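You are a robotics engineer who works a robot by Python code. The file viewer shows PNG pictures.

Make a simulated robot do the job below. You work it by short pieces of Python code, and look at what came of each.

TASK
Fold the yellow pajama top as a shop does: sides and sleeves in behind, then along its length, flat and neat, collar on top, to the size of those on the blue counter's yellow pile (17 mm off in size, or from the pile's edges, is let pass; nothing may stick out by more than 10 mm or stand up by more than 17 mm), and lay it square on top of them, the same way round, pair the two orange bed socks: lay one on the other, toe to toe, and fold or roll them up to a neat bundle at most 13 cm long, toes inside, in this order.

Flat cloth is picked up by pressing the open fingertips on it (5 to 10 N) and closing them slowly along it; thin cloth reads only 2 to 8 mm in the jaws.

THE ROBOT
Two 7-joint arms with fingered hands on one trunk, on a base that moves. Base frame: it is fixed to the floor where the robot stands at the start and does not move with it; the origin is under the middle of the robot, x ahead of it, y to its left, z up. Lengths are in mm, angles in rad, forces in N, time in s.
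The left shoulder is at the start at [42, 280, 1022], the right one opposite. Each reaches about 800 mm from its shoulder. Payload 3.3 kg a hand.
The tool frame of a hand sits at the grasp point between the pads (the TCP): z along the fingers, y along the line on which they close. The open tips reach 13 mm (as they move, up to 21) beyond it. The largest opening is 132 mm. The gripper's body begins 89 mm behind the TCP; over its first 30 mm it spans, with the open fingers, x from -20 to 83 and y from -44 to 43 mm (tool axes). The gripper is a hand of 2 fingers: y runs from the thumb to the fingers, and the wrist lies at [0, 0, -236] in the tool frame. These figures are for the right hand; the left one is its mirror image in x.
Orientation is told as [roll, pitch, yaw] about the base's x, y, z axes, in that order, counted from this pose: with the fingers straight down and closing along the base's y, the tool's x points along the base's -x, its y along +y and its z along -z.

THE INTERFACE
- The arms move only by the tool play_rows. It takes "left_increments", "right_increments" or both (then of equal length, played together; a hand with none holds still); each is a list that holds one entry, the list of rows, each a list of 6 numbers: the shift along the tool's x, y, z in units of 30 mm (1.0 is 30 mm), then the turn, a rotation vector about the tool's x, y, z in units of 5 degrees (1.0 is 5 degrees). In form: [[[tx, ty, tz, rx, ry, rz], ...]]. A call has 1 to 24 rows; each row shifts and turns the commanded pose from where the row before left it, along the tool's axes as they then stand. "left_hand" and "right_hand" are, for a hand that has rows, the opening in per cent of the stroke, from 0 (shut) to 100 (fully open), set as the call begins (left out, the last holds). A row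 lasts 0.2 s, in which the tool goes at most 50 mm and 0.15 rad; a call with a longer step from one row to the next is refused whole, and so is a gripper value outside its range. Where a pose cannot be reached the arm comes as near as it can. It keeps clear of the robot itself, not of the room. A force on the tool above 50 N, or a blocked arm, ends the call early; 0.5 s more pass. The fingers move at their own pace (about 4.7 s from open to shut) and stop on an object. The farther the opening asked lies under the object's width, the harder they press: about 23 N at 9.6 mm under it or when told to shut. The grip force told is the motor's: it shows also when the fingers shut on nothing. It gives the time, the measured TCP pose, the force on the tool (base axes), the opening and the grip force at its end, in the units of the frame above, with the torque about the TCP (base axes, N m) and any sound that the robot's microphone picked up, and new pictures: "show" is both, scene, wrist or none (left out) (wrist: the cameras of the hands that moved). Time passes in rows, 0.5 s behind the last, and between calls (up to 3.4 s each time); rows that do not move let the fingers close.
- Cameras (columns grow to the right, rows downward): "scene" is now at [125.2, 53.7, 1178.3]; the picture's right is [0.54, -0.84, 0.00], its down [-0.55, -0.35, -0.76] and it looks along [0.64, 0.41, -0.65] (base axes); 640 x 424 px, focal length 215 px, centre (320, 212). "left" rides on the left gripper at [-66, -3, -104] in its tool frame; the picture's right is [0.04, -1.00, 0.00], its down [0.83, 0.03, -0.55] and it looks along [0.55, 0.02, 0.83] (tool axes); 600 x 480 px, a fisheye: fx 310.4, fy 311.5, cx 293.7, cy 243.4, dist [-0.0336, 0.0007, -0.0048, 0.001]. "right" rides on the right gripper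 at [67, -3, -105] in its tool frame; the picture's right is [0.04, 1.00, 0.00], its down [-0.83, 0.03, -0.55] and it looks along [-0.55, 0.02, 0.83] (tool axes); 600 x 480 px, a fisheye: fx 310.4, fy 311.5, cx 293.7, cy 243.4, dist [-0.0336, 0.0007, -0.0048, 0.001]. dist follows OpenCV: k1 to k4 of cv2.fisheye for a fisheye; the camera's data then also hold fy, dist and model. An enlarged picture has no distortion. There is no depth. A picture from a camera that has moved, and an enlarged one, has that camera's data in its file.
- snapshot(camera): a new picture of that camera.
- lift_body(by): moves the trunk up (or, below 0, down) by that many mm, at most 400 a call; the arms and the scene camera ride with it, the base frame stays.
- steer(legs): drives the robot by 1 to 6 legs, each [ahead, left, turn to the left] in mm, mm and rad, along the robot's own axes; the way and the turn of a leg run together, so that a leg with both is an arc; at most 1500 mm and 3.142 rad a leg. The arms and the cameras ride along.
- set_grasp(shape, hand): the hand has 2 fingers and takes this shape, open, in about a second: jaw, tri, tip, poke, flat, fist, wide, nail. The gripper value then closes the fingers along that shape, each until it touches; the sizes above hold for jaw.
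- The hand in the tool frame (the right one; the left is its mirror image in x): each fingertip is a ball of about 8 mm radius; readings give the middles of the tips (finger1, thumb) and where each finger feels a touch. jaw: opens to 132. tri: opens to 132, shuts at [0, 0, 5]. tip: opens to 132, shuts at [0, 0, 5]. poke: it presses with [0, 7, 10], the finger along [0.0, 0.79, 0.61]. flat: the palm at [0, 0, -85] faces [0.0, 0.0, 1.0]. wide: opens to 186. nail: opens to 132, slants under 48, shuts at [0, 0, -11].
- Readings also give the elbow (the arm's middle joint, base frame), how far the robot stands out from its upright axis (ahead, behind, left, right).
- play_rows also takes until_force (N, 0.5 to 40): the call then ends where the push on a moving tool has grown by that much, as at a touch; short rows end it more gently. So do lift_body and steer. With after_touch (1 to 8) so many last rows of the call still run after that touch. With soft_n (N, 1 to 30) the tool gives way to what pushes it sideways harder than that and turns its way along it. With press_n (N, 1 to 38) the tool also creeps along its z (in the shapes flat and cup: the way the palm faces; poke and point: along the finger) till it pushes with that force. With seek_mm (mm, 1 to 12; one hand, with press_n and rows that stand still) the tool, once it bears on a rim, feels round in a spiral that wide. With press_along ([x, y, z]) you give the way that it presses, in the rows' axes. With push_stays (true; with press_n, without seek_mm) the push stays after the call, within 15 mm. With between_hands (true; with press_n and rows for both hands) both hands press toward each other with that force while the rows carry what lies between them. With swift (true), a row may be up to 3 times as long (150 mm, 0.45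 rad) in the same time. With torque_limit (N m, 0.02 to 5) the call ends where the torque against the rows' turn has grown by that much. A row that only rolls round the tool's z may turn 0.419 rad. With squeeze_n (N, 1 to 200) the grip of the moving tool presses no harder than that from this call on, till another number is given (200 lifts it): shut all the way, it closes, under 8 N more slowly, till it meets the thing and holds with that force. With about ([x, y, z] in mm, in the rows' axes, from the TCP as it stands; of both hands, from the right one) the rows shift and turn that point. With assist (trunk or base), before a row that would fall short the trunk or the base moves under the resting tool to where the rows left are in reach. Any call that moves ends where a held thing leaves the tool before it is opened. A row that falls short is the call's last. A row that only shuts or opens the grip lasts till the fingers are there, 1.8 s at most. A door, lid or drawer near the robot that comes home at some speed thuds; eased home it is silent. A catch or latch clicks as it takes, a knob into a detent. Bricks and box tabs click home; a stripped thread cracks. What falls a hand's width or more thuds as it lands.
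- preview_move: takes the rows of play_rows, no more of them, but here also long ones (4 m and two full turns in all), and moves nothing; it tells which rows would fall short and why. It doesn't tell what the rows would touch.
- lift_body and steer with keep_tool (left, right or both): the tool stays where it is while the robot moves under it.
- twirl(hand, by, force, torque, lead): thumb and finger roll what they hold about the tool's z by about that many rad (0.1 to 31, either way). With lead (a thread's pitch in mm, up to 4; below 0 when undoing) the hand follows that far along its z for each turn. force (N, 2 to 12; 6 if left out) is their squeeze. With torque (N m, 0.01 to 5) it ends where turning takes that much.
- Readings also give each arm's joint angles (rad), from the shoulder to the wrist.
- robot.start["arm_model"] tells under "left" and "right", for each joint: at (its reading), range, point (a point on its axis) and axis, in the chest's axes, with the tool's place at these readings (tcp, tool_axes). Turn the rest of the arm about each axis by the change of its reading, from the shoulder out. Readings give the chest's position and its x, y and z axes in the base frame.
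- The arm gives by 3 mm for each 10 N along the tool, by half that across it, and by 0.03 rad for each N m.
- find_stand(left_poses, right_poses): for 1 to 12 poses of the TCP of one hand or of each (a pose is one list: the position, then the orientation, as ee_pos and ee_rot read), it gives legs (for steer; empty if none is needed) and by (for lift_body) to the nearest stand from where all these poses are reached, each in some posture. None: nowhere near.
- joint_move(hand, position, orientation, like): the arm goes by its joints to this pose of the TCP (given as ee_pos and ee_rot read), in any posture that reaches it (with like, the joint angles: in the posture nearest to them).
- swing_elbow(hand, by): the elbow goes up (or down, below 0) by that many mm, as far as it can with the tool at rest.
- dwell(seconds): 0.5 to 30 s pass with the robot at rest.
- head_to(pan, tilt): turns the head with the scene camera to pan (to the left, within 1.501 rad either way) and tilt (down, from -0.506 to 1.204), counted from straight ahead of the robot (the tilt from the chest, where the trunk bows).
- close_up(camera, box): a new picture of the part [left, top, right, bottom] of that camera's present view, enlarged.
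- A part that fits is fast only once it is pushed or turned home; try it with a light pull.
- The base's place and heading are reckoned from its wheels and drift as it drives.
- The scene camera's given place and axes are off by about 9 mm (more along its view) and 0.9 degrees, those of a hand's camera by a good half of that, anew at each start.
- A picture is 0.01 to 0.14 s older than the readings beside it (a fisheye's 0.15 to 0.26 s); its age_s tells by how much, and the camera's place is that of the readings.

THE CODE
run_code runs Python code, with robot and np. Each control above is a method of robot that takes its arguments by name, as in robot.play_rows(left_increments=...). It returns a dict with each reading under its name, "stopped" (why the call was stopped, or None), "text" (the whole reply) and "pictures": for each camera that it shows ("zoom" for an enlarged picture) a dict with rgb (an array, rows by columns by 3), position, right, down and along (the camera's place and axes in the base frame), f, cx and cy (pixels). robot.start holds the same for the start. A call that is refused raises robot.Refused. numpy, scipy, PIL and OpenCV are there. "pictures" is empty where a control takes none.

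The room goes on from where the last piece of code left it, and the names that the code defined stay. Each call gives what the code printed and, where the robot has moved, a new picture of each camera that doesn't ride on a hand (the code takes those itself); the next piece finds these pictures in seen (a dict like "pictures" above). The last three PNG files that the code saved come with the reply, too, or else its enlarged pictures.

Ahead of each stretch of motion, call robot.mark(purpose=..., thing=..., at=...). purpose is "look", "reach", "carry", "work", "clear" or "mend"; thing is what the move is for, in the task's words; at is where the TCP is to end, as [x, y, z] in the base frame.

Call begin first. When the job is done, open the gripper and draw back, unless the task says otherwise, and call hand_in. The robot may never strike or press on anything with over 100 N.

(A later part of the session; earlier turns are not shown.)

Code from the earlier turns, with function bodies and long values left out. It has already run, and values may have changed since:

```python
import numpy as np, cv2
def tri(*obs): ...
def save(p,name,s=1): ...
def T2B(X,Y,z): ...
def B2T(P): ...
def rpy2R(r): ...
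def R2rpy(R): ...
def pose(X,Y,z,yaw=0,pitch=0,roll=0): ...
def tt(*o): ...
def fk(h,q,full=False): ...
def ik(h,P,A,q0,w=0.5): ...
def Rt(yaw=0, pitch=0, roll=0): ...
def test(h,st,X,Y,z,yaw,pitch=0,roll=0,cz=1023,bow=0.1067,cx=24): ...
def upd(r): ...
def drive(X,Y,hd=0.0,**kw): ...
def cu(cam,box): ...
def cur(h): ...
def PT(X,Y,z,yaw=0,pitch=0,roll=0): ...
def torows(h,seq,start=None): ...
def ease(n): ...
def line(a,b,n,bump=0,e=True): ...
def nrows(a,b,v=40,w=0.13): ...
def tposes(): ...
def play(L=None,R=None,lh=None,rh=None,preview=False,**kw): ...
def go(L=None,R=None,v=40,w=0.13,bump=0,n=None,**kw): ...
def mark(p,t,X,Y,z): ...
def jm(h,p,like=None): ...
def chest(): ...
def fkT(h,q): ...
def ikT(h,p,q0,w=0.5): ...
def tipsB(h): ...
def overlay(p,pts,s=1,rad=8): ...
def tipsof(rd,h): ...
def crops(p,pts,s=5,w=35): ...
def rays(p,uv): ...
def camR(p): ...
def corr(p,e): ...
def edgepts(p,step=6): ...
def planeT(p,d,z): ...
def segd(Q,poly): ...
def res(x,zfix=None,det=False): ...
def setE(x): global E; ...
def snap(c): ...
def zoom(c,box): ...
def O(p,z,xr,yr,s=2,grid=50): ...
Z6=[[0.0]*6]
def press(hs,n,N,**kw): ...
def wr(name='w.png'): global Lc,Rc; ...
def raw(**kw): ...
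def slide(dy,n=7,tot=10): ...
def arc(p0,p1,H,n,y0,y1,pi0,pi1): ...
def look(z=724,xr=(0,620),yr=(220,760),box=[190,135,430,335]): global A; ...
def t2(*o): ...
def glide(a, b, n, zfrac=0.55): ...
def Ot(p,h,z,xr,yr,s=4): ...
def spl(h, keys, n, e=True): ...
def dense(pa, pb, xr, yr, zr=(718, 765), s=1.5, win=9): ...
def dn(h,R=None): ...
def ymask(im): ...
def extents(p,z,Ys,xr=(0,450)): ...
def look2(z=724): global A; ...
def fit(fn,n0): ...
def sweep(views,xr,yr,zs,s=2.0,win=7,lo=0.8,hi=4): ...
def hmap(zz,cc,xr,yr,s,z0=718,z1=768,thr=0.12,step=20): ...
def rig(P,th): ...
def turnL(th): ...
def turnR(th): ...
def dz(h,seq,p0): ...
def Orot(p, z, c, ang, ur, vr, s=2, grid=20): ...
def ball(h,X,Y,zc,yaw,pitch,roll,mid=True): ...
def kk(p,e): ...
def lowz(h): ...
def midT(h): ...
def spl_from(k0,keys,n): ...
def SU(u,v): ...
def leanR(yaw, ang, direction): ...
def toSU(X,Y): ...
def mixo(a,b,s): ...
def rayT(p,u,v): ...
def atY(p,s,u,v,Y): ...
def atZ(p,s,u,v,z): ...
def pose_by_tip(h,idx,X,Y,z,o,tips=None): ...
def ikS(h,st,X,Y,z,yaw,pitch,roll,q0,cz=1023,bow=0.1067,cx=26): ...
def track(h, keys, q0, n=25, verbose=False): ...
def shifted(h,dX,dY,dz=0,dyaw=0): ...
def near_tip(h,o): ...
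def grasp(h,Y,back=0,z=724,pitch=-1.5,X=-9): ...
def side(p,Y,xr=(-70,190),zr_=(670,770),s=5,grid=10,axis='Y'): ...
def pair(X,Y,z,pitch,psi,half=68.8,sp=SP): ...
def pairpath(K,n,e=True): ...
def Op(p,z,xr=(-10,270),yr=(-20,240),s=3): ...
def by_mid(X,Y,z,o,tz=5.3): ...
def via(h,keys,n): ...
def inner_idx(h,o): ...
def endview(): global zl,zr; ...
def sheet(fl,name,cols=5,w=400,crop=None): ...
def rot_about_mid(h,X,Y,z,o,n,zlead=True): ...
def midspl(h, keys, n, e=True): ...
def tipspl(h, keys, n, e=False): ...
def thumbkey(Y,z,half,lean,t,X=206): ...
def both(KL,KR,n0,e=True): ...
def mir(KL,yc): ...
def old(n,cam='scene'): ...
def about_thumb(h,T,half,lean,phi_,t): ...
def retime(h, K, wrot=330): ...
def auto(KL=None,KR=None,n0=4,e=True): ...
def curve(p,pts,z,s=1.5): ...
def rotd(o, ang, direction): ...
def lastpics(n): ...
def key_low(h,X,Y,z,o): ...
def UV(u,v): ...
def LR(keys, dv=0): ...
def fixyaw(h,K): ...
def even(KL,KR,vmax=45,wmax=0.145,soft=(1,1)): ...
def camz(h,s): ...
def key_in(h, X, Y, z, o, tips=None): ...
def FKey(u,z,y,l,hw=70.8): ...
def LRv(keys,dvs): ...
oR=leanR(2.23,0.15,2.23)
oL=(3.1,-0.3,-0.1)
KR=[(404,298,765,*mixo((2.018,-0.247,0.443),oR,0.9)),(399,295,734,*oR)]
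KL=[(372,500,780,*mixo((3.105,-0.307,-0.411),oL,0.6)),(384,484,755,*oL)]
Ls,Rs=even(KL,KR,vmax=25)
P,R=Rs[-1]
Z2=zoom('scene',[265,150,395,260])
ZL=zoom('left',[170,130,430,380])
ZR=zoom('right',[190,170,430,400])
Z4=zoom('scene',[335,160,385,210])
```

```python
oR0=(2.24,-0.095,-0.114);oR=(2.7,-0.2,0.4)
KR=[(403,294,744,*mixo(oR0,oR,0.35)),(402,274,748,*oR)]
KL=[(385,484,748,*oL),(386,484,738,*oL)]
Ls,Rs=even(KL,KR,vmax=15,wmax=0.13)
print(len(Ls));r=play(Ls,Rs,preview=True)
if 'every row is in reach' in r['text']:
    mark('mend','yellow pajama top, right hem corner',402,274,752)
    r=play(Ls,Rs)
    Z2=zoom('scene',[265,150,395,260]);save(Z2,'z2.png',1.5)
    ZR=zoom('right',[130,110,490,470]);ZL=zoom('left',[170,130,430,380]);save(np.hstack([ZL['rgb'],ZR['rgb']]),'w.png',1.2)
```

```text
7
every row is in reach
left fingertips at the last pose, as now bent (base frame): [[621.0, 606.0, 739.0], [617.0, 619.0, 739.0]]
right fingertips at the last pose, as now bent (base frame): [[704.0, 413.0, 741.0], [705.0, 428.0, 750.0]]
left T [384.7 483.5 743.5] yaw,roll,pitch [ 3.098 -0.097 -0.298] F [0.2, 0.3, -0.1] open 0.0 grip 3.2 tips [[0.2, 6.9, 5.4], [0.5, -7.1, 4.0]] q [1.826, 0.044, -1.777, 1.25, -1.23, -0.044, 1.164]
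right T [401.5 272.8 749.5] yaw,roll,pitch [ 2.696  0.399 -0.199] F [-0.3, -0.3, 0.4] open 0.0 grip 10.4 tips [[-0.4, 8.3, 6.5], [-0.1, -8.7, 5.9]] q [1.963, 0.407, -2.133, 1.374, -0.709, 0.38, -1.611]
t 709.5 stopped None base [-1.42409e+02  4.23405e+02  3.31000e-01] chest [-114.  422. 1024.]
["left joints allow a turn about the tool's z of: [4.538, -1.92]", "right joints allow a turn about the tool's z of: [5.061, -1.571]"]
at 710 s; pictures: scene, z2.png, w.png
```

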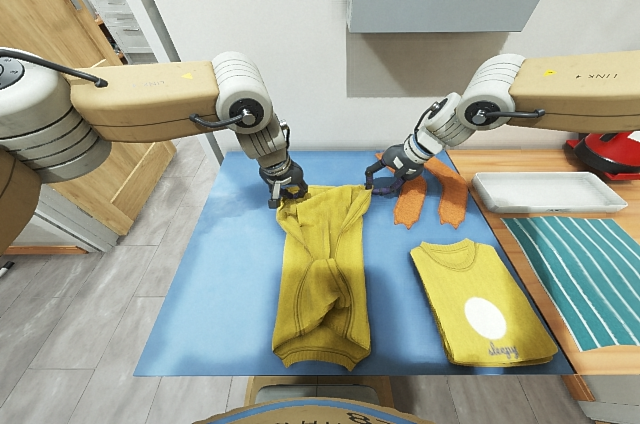

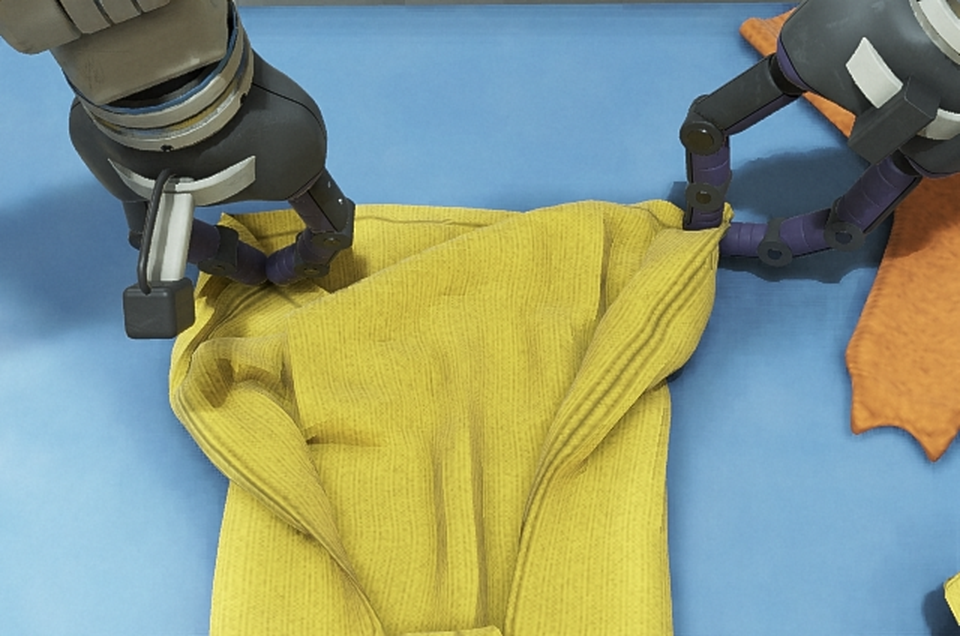

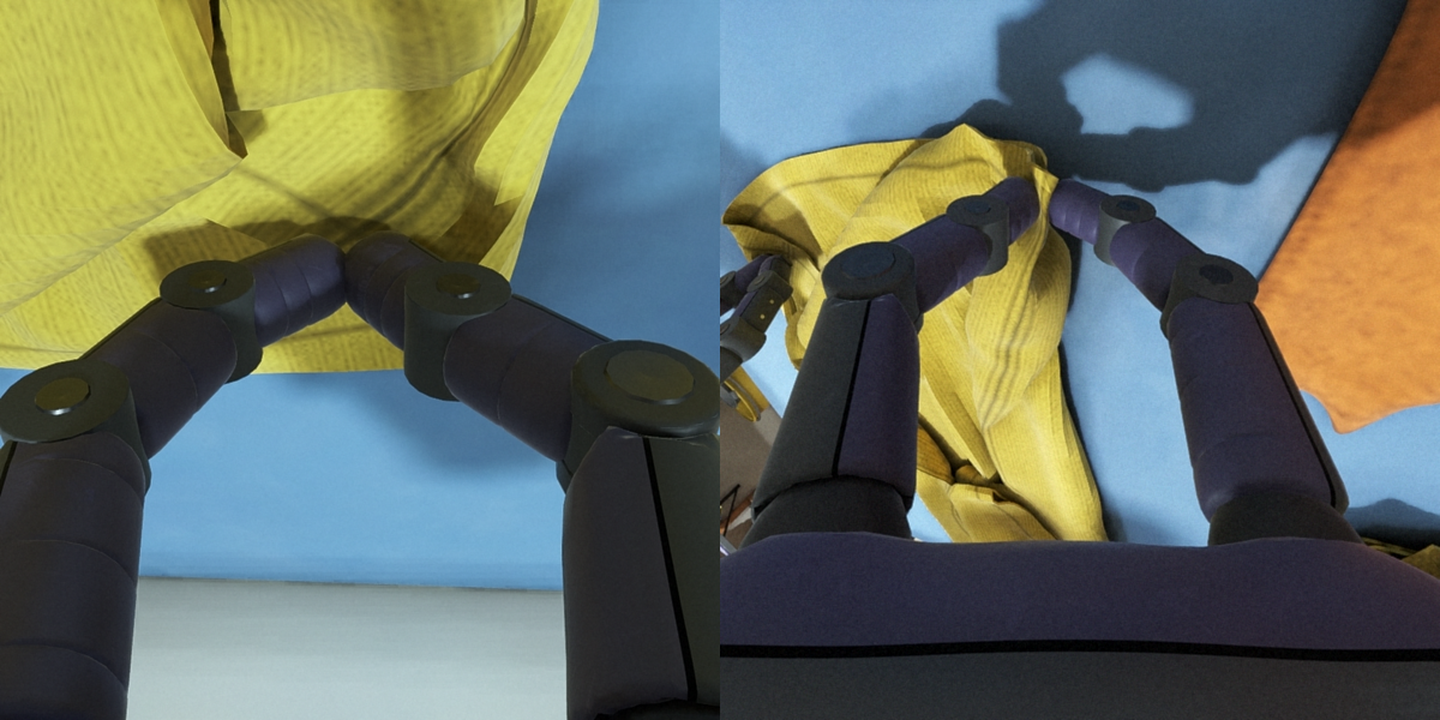

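```python
tposes();print(midT('left').round(1),midT('right').round(1))
ZL=zoom('left',[150,100,450,400]);save(ZL,'zl.png',1.5)
for nm,uv in dict(seamend=(265,235),cross=(335,225)).items(): pass
save(Ot(ZL,'left',724,(320,450),(420,550),5),'o.png')
```

```text
left T [384.7 483.5 743.5] yaw,roll,pitch [ 3.098 -0.097 -0.298] F [0.2, 0.3, -0.1] open 0.0 grip 3.2 tips [[0.2, 6.9, 5.4], [0.5, -7.1, 4.0]] q [1.826, 0.044, -1.777, 1.25, -1.23, -0.044, 1.164]
right T [401.5 272.8 749.5] yaw,roll,pitch [ 2.696  0.399 -0.199] F [-0.3, -0.3, 0.4] open 0.0 grip 10.4 tips [[-0.4, 8.3, 6.5], [-0.1, -8.7, 5.9]] q [1.963, 0.407, -2.133, 1.374, -0.709, 0.38, -1.611]
t 709.5 stopped None base [-1.42409e+02  4.23405e+02  3.31000e-01] chest [-114.  422. 1024.]
[386.4 483.1 739.1] [402.5 275.5 744. ]
at 710 s; pictures: zl.png, o.png
```

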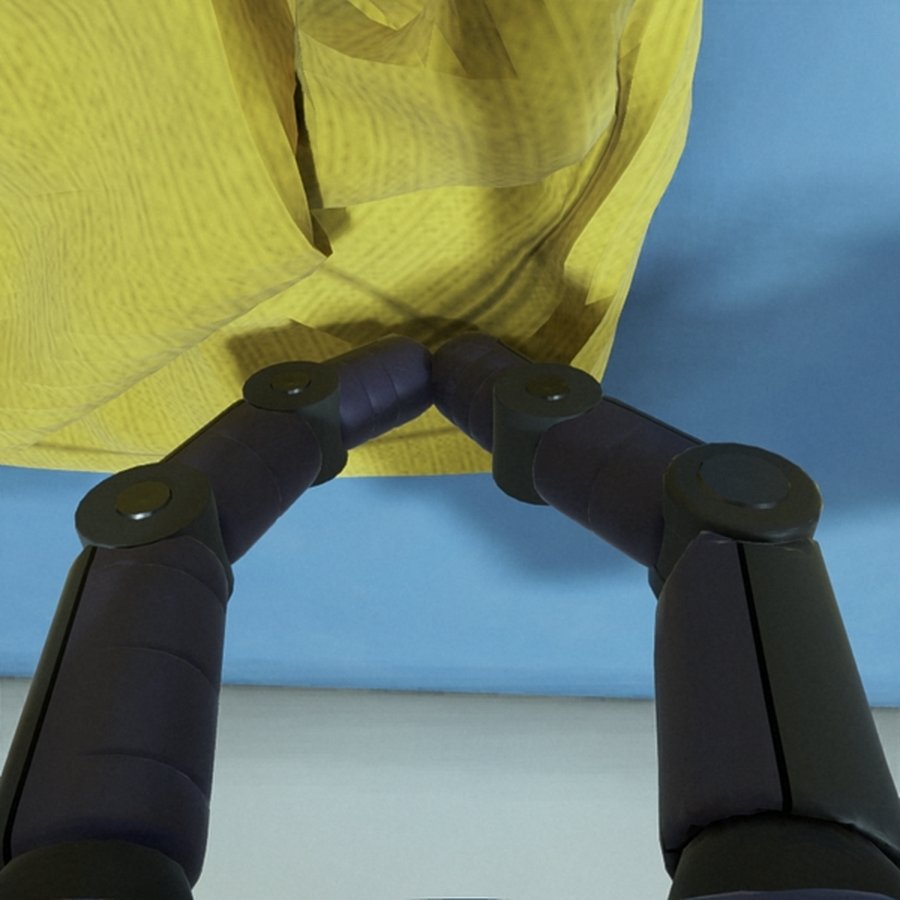

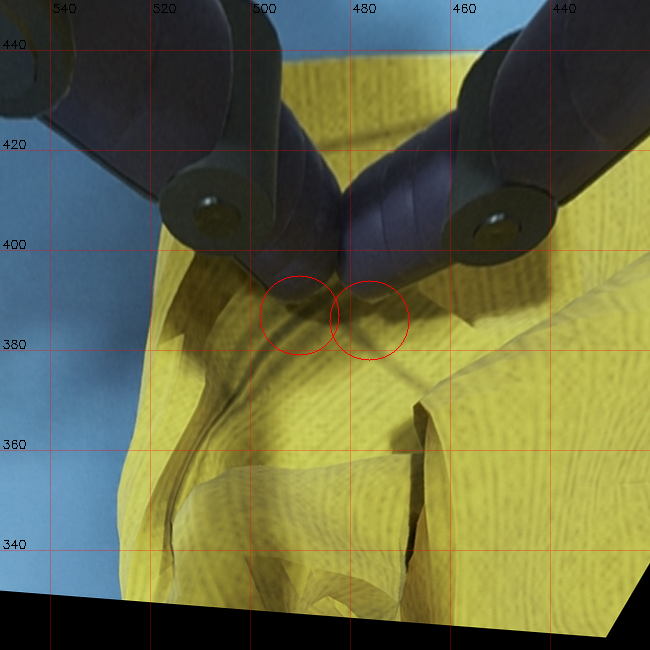

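```python
r=play([by_mid(386,483,735,oL),by_mid(386,483,732,oL)],None)
P0,R0=cur('left')
d=T2B(392,525,0)-T2B(386,483,0);dl=R0.T@d
rows=Z6*2+[[*(dl/7/30),0,0,0]]*7
r=raw(left_increments=[rows],press_n=2)
Z2=zoom('scene',[265,150,395,260]);save(Z2,'z2.png',1.5)
ZL=zoom('left',[130,80,470,420]);save(ZL,'zl.png',1.5)
```

```text
left T [384.1 484.  736.8] yaw,roll,pitch [ 3.098 -0.097 -0.298] F [0.4, 0.0, -0.1] open 0.0 grip 23.4 tips [[-0.3, 4.6, 4.3], [0.5, -4.7, 4.7]] q [1.812, 0.045, -1.782, 1.251, -1.22, -0.056, 1.164]
right T [401.5 272.6 749.8] yaw,roll,pitch [ 2.694  0.398 -0.201] F [-0.6, -0.5, 0.5] open 0.0 grip 10.4 tips [[-0.4, 8.3, 6.5], [-0.1, -8.7, 5.9]] q [1.963, 0.408, -2.133, 1.375, -0.709, 0.379, -1.609]
t 710.6 stopped None base [-1.42409e+02  4.23405e+02  3.31000e-01] chest [-114.  422. 1024.]
["left joints allow a turn about the tool's z of: [4.538, -1.92]"]
left T [391.6 524.2 735.3] yaw,roll,pitch [ 3.1   -0.102 -0.301] F [0.6, -1.4, 2.9] open 0.0 grip 22.9 tips [[-0.3, 5.4, 5.3], [-0.6, -3.9, 4.3]] q [1.806, 0.171, -1.78, 1.328, -1.206, -0.068, 1.112]
right T [401.4 272.9 749.8] yaw,roll,pitch [ 2.694  0.398 -0.201] F [-0.8, 0.3, 0.4] open 0.0 grip 10.3 tips [[-0.4, 8.3, 6.5], [-0.1, -8.7, 5.9]] q [1.963, 0.408, -2.133, 1.374, -0.709, 0.38, -1.609]
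t 712.8 stopped None base [-1.42409e+02  4.23405e+02  3.31000e-01] chest [-114.  422. 1024.]
[]
at 713 s; pictures: scene, z2.png, zl.png
```

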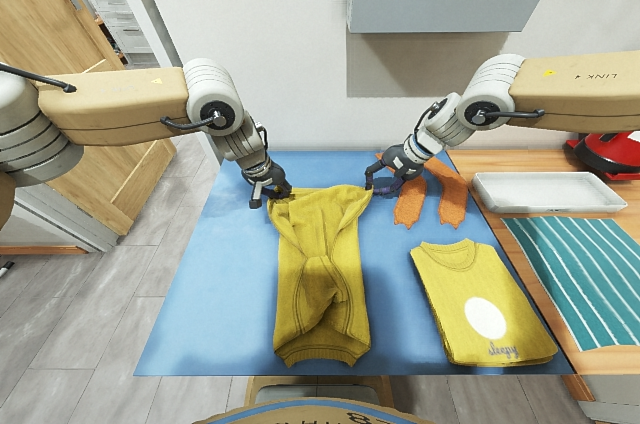

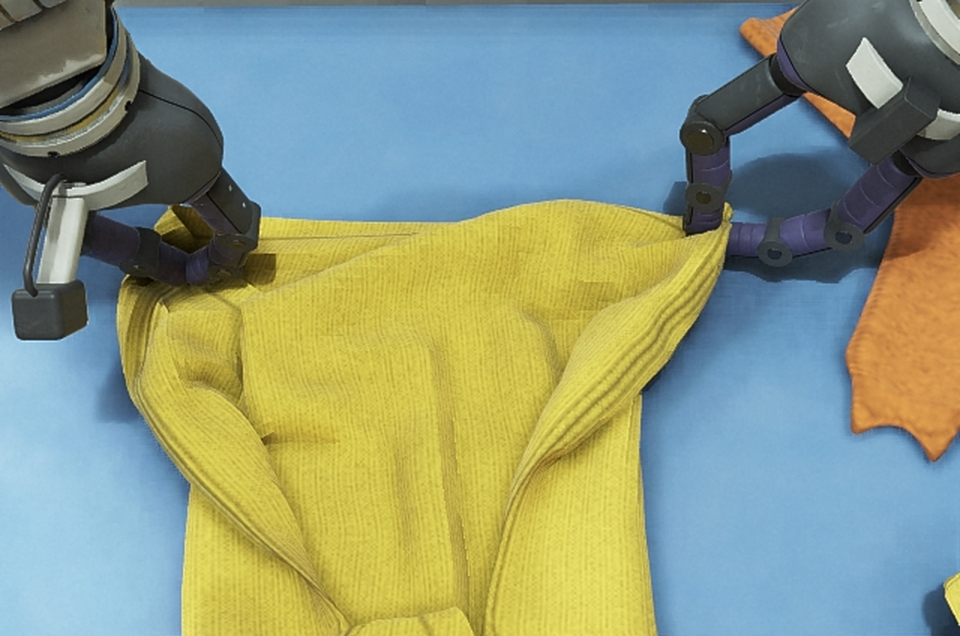

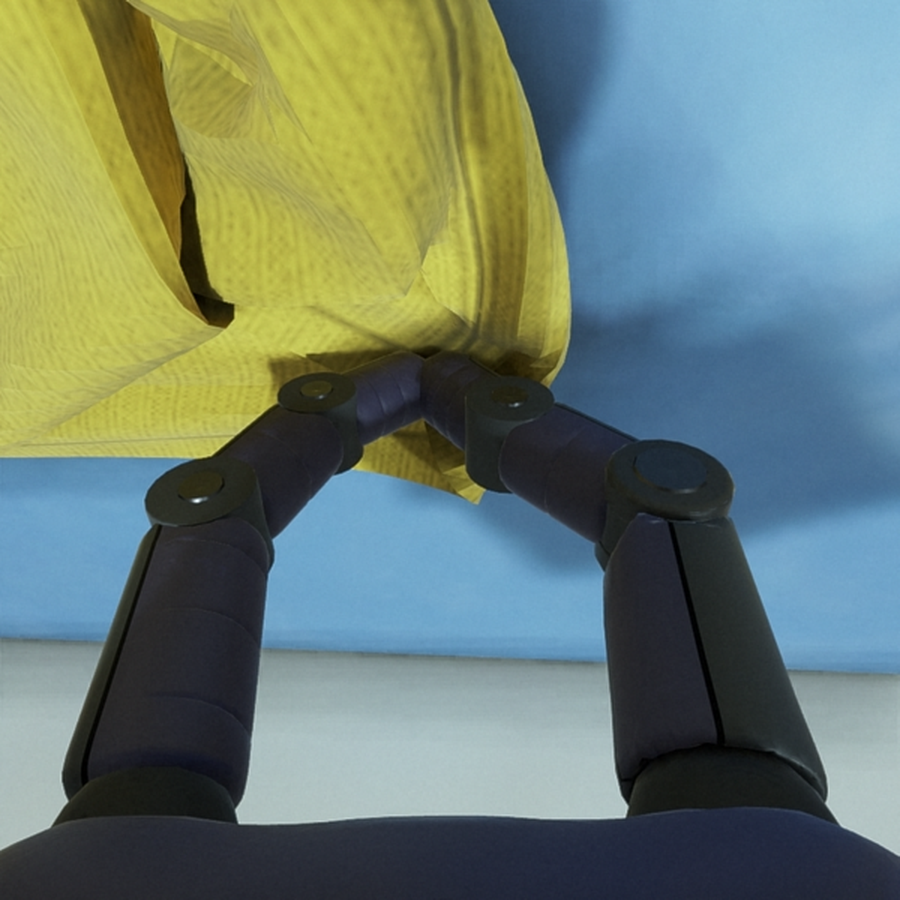

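```python
P0,R0=cur('left')
d=T2B(396,552,0)-T2B(392,525,0);dl=R0.T@d
rows=[[*(dl/6/30),0,0,0]]*6
r=raw(left_increments=[rows],press_n=2)
Z2=zoom('scene',[255,150,395,260]);save(Z2,'z2.png',1.5)
ZL=zoom('left',[130,80,470,420]);ZR=zoom('right',[130,110,490,470]);save(np.hstack([ZL['rgb'],ZR['rgb']]),'w.png',1.2)
```

```text
left T [395.6 552.  735.3] yaw,roll,pitch [ 3.098 -0.103 -0.3  ] F [0.7, -1.7, 2.8] open 0.0 grip 22.9 tips [[-0.3, 5.4, 5.3], [-0.6, -3.9, 4.3]] q [1.808, 0.251, -1.78, 1.365, -1.199, -0.068, 1.068]
right T [401.4 273.  749.8] yaw,roll,pitch [ 2.696  0.398 -0.2  ] F [-1.1, 0.8, 0.4] open 0.0 grip 10.2 tips [[-0.4, 8.3, 6.5], [-0.1, -8.7, 5.9]] q [1.963, 0.408, -2.133, 1.374, -0.709, 0.38, -1.611]
t 714.6 stopped None base [-1.42409e+02  4.23405e+02  3.31000e-01] chest [-114.  422. 1024.]
[]
at 715 s; pictures: scene, z2.png, w.png
```

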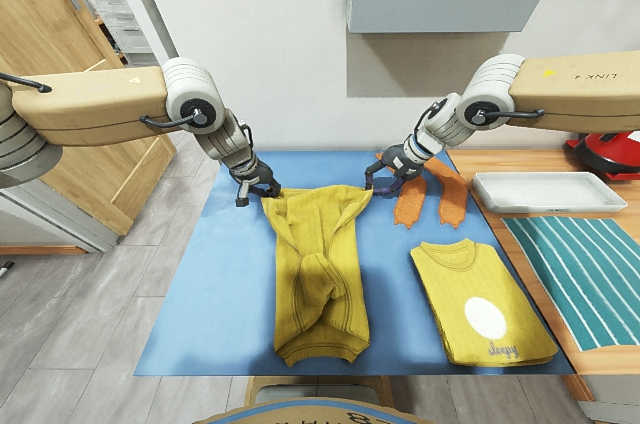

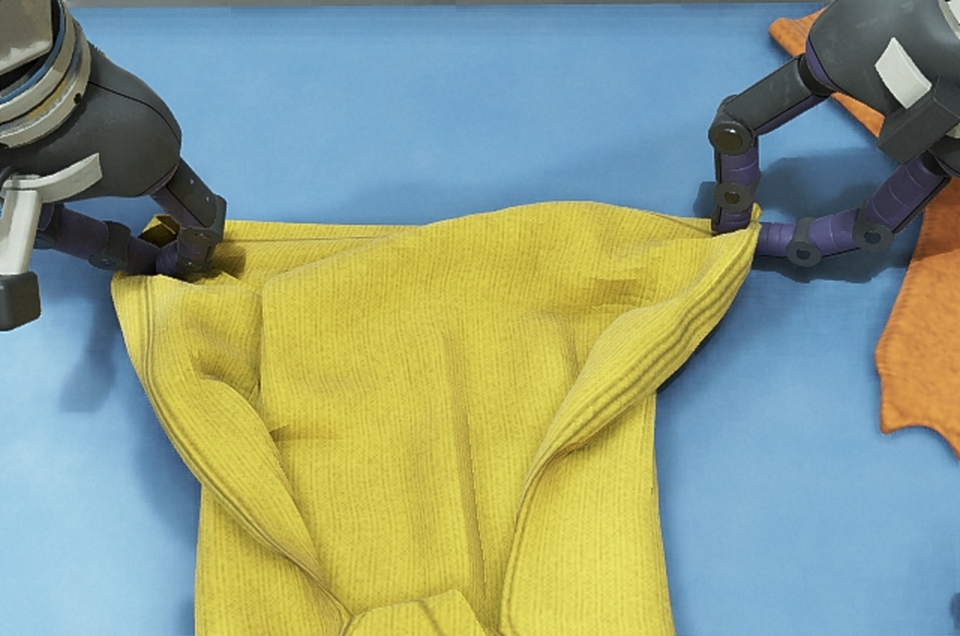

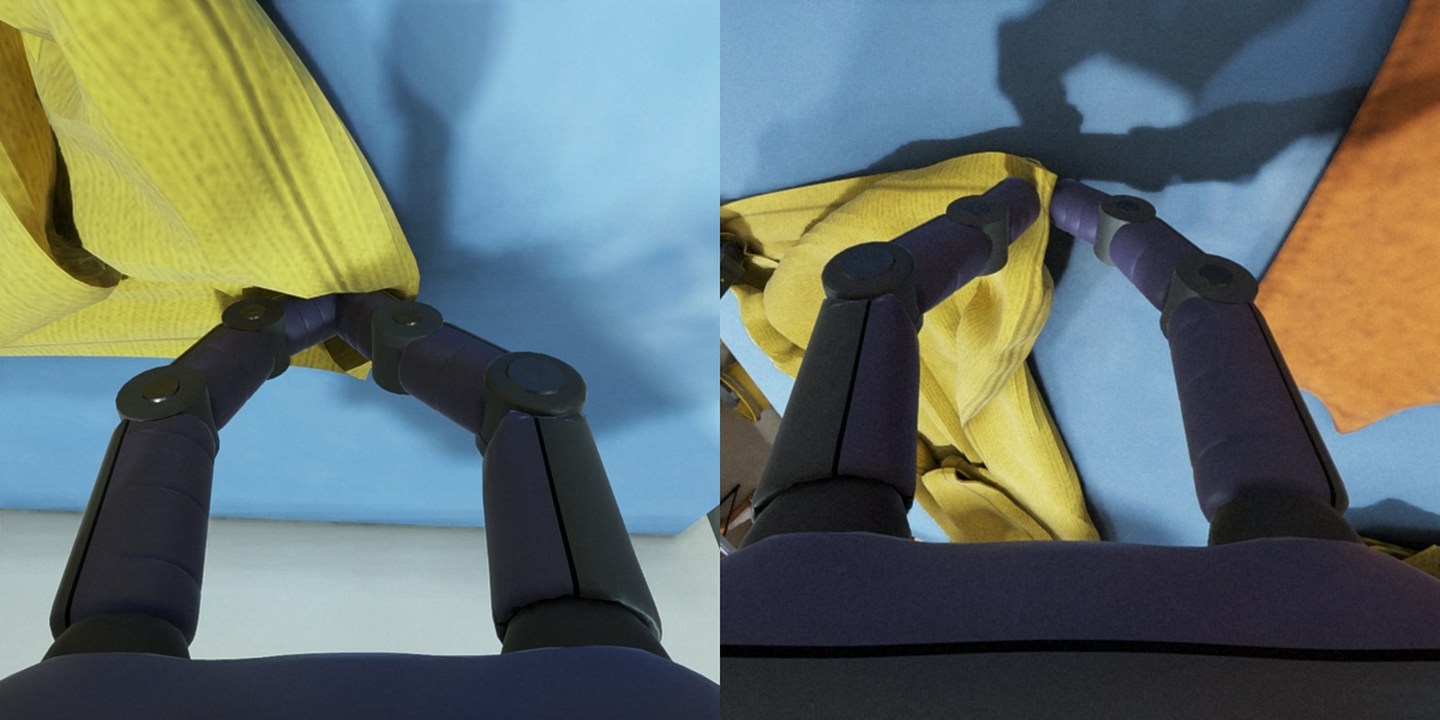

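```python
Z3=zoom('scene',[255,175,305,225]);save(Z3,'z3.png',1.6)
ZL=zoom('left',[200,180,380,320]);save(ZL,'zl.png',1.5)
Zr=zoom('right',[95,215,215,335]);save(Zr,'zr.png',1.5)
```

```text
at 715 s; pictures: z3.png, zl.png, zr.png
```

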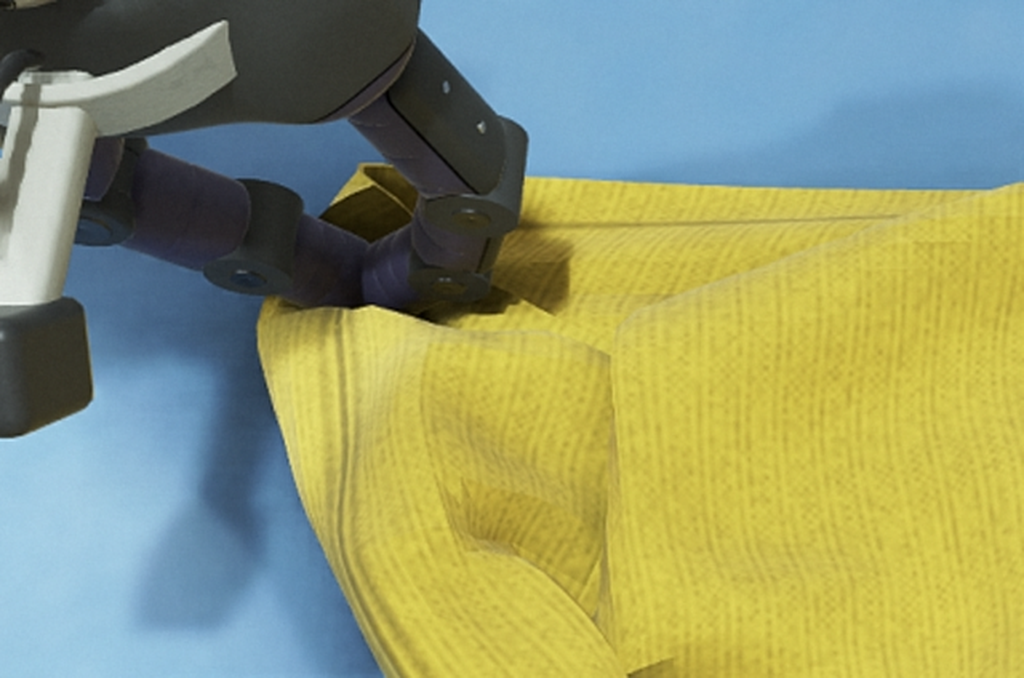

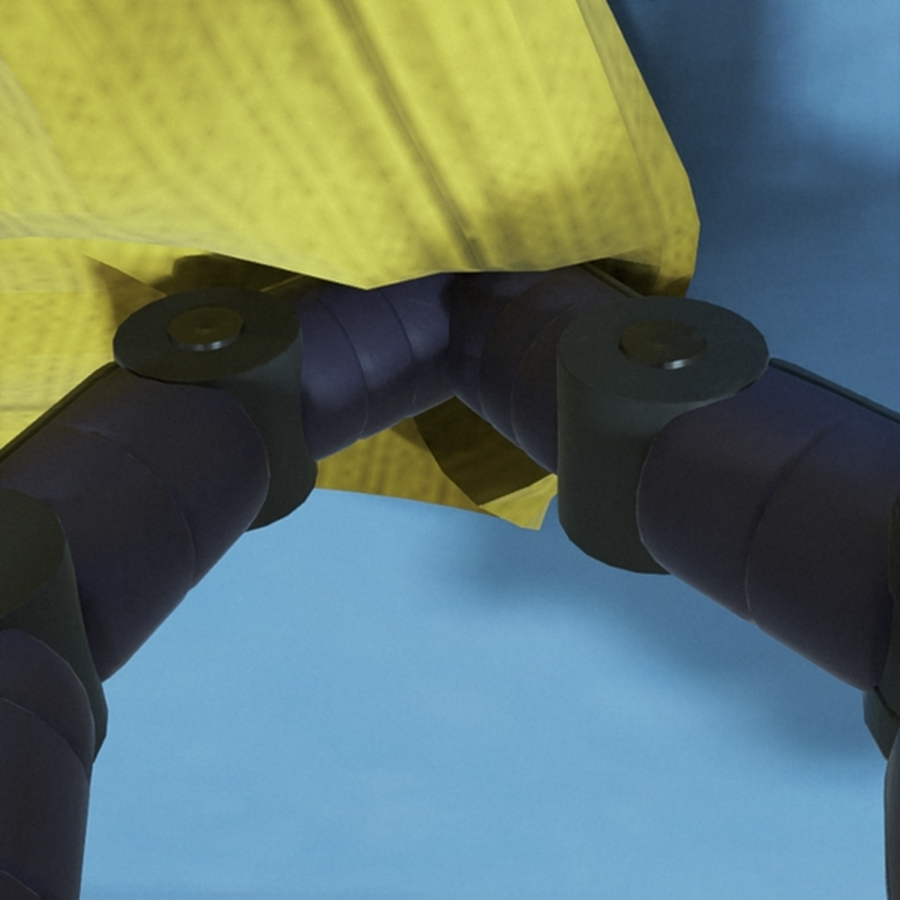

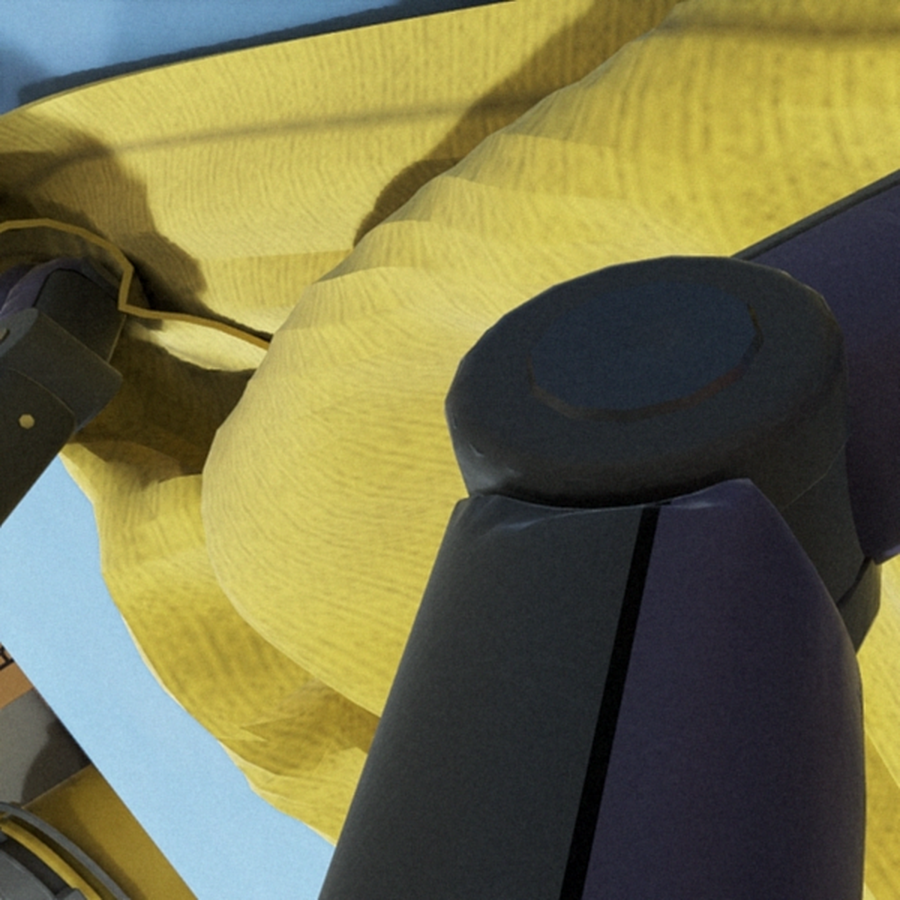

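```python
P0,R0=cur('left')
d=T2B(402,576,0)-T2B(396,552,0);dl=R0.T@d
rows=[[*(dl/5/30),0,0,0]]*5
r=raw(left_increments=[rows],press_n=2)
Z2=zoom('scene',[255,150,395,260]);save(Z2,'z2.png',1.5)
Z3=zoom('scene',[250,175,300,225]);save(Z3,'z3.png',1.3)
ZL=zoom('left',[130,80,470,420]);ZR=zoom('right',[50,130,330,410]);save(np.hstack([ZL['rgb'],ZR['rgb']]),'w.png',1.2)
```

```text
left T [400.8 576.2 735.3] yaw,roll,pitch [ 3.098 -0.103 -0.3  ] F [0.7, -1.7, 2.7] open 0.0 grip 22.3 tips [[-0.3, 5.4, 5.3], [-0.6, -3.9, 4.3]] q [1.808, 0.314, -1.784, 1.377, -1.19, -0.059, 1.018]
right T [401.4 273.1 749.8] yaw,roll,pitch [ 2.696  0.398 -0.2  ] F [-1.1, 0.9, 0.3] open 0.0 grip 10.2 tips [[-0.4, 8.3, 6.5], [-0.1, -8.7, 5.9]] q [1.963, 0.408, -2.133, 1.374, -0.709, 0.38, -1.611]
t 716.1 stopped None base [-1.42409e+02  4.23405e+02  3.31000e-01] chest [-114.  422. 1024.]
[]
at 717 s; pictures: scene, z2.png, z3.png, w.png
```

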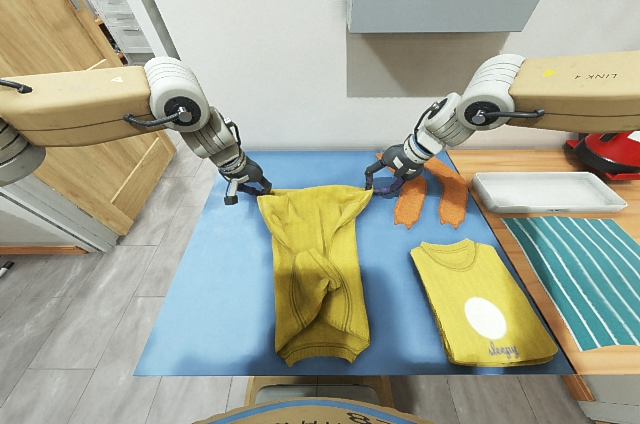

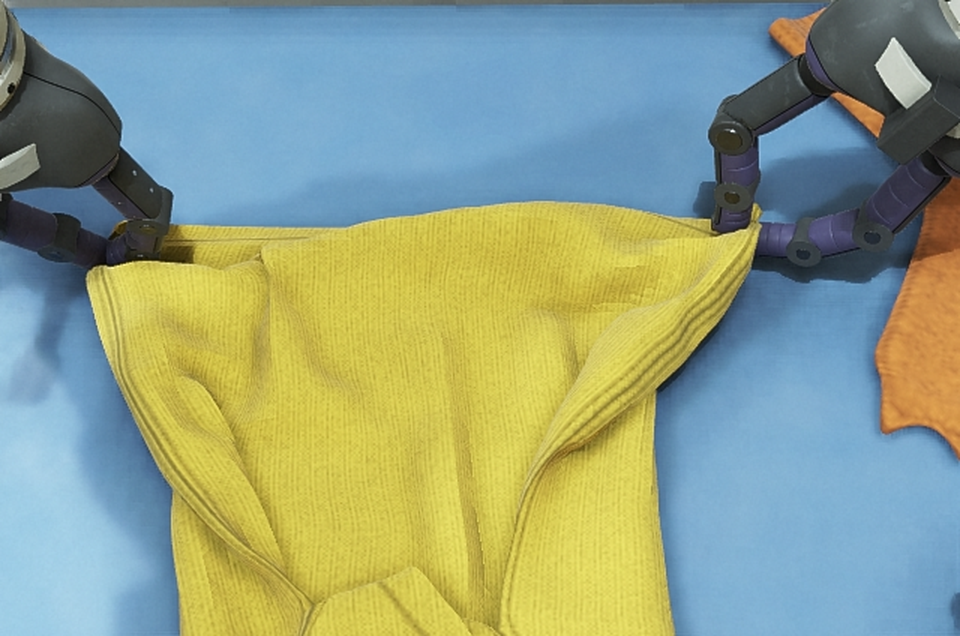

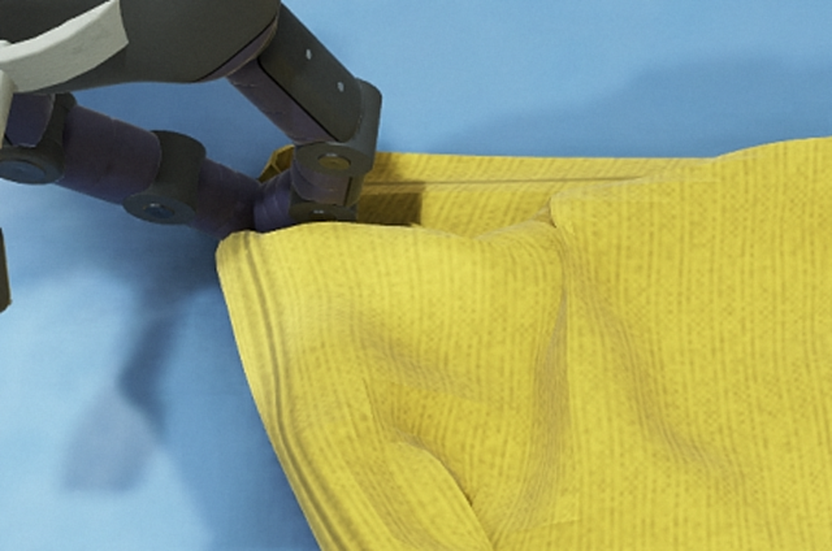

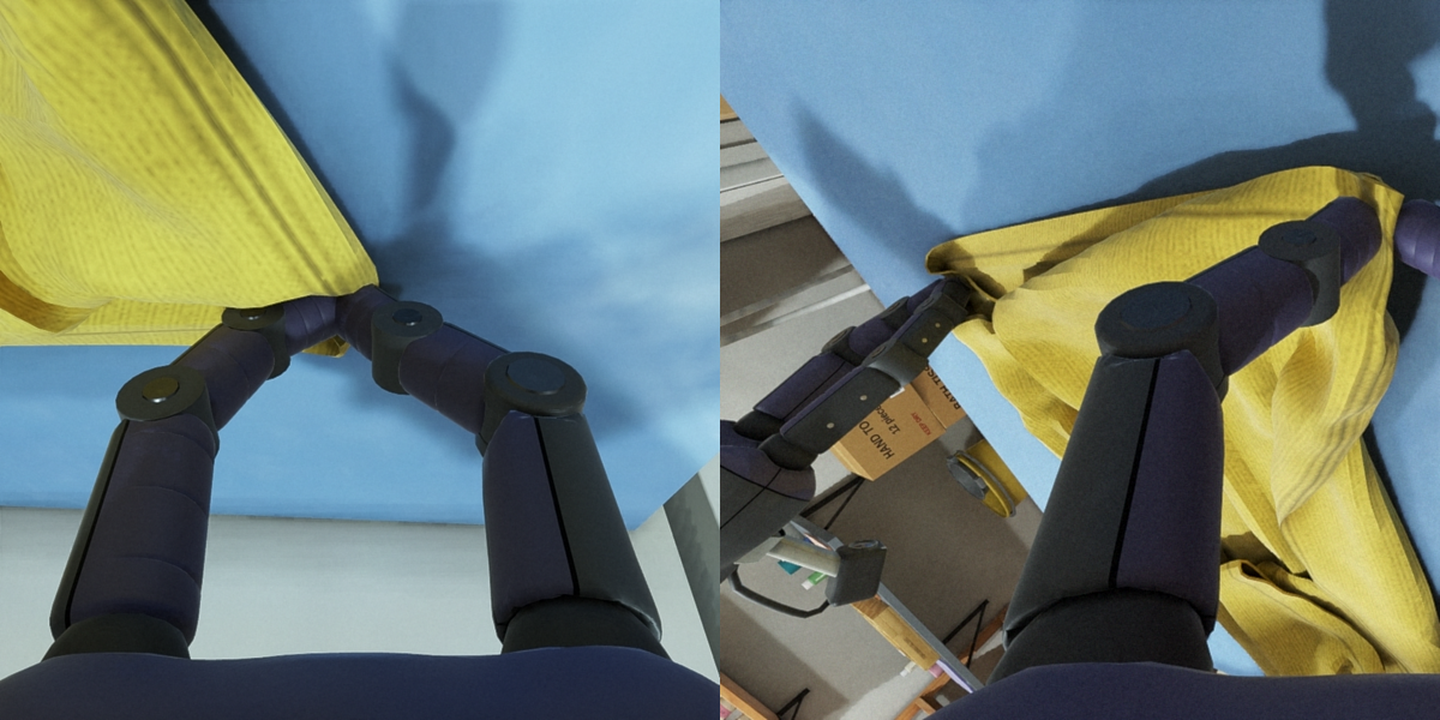

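```python
oL2=(3.1,-0.25,-0.15)
Rs=[by_mid(403,y,745,oR) for y in(281,288,291,291,291,291,291)]
Ls=[by_mid(402.5,576,z,oL) for z in(731,731,733,740)]+[by_mid(403,576,752,mixo(oL,oL2,0.5)),by_mid(404,575,766,oL2),by_mid(404,574,772,oL2)]
r=play(Ls,Rs)
r=raw(left_increments=[Z6*2],left_hand=21)
Z1=zoom('scene',[225,140,405,385]);save(Z1,'z1.png',1.5)
Z3=zoom('scene',[250,175,310,235]);save(Z3,'z3.png',1.3)
ZL=zoom('left',[130,60,470,400]);ZR=zoom('right',[50,130,330,410]);save(np.hstack([ZL['rgb'],ZR['rgb']]),'w.png',1.2)
```

```text
left T [403.2 575.5 775.8] yaw,roll,pitch [ 3.104 -0.153 -0.252] F [0.4, 0.4, 0.0] open 0.0 grip 2.9 tips [[-0.3, 5.4, 5.3], [-0.6, -3.9, 4.3]] q [1.876, 0.319, -1.735, 1.307, -1.255, 0.079, 0.962]
right T [402.1 288.7 749.6] yaw,roll,pitch [ 2.705  0.401 -0.195] F [-0.8, -0.4, 0.4] open 0.0 grip 10.7 tips [[-0.4, 8.3, 6.5], [-0.1, -8.7, 5.9]] q [1.955, 0.37, -2.121, 1.354, -0.71, 0.379, -1.595]
t 720.7 stopped None base [-1.42409e+02  4.23405e+02  3.31000e-01] chest [-114.  422. 1024.]
["left joints allow a turn about the tool's z of: [4.363, -2.094]", "right joints allow a turn about the tool's z of: [5.061, -1.571]"]
left T [403.1 575.4 775.8] yaw,roll,pitch [ 3.104 -0.151 -0.253] F [0.3, 0.4, 0.0] open 30.0 grip 0.0 tips [[-0.5, 22.9, 6.2], [-0.1, -22.3, 4.7]] q [1.876, 0.319, -1.737, 1.307, -1.255, 0.079, 0.962]
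right T [402.  288.6 749.6] yaw,roll,pitch [ 2.705  0.401 -0.195] F [-0.9, -0.3, 0.6] open 0.0 grip 10.5 tips [[-0.4, 8.3, 6.5], [-0.1, -8.7, 5.9]] q [1.955, 0.37, -2.121, 1.354, -0.71, 0.379, -1.595]
t 722.0 stopped None base [-1.42409e+02  4.23405e+02  3.31000e-01] chest [-114.  422. 1024.]
[]
at 722 s; pictures: scene, z1.png, z3.png, w.png
```

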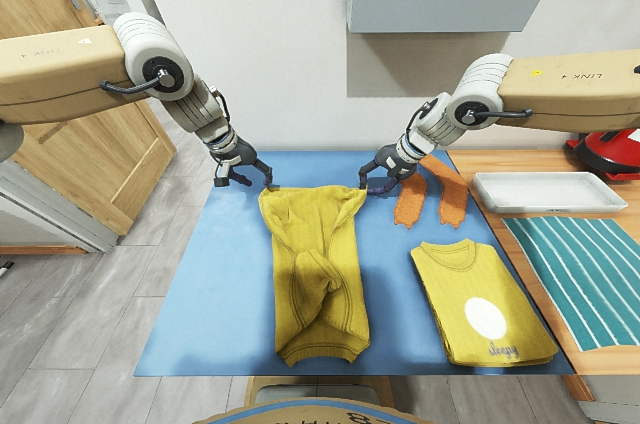

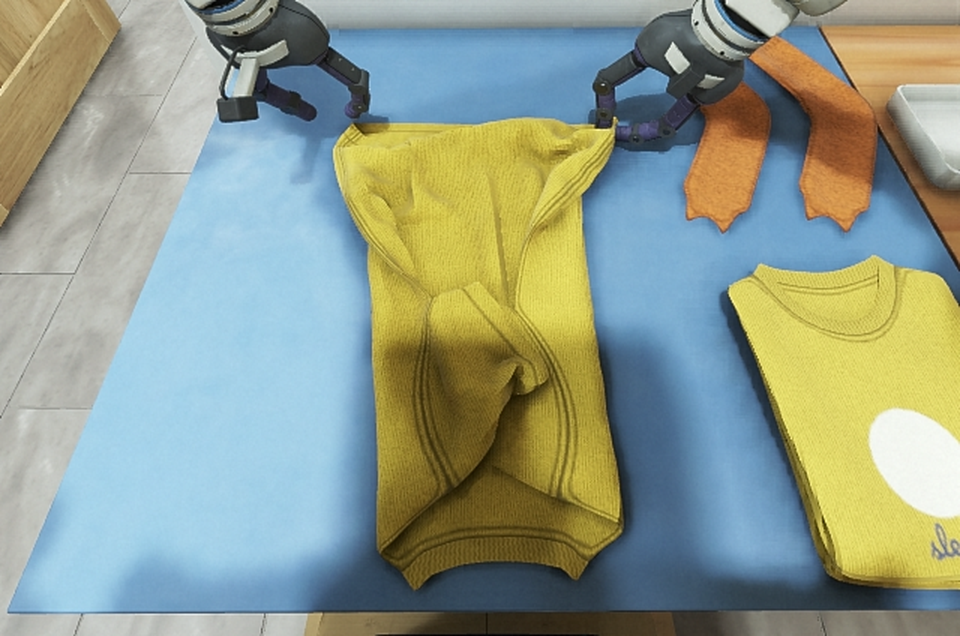

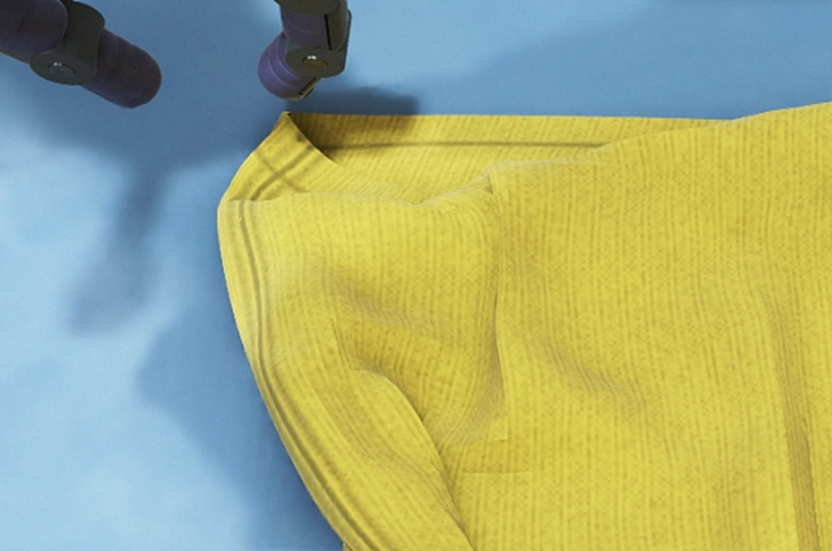

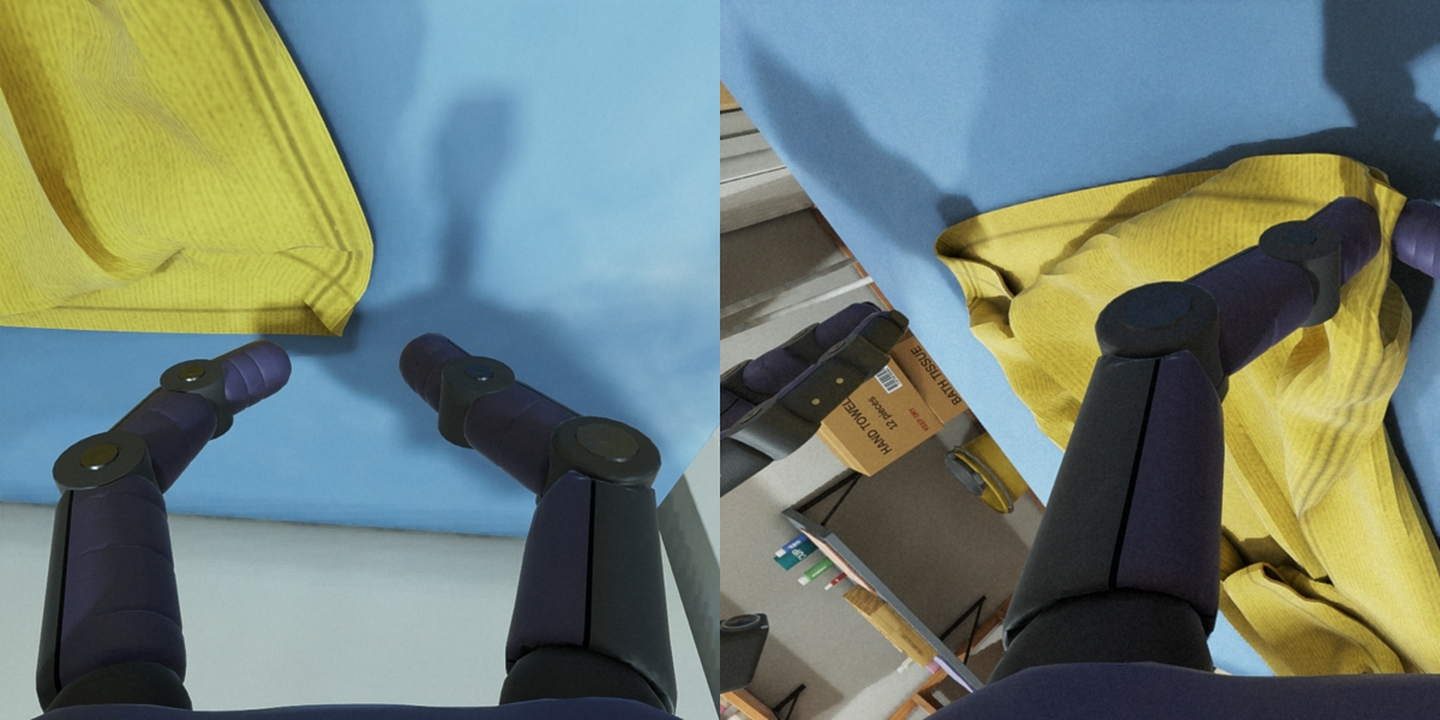

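```python
print('tip',t2((Z3,1.3,287,112),(ZL,1.2,342,337)))
print('cross',t2((Z3,1.3,277,178),(ZL,1.2,336,288)))
print('bulge',t2((Z3,1.3,233,200),(ZL,1.2,360,250)))
print('hemkink',t2((Z3,1.3,337,162),(ZL,1.2,298,302)))
a=O(Z3,728,(330,450),(480,600),5,20);b=O(ZL,728,(330,450),(480,600),5,20);save(np.hstack([a,b]),'o.png')
Zs=zoom('scene',[270,225,385,385]);save(Zs,'zs.png',1.5)
save(O(Z1,730,(-10,460),(260,600),2,20),'o2.png')
```

```text
tip (array([434.6, 566.3, 724.3]), array([0.6, 0.6]))
cross (array([412.5, 566.4, 720.3]), array([2., 2.]))
bulge (array([396.5, 576.6, 725.1]), array([0.2, 0.2]))
hemkink (array([420.8, 549.9, 718. ]), array([1.7, 1.7]))
at 722 s; pictures: o.png, zs.png, o2.png
```

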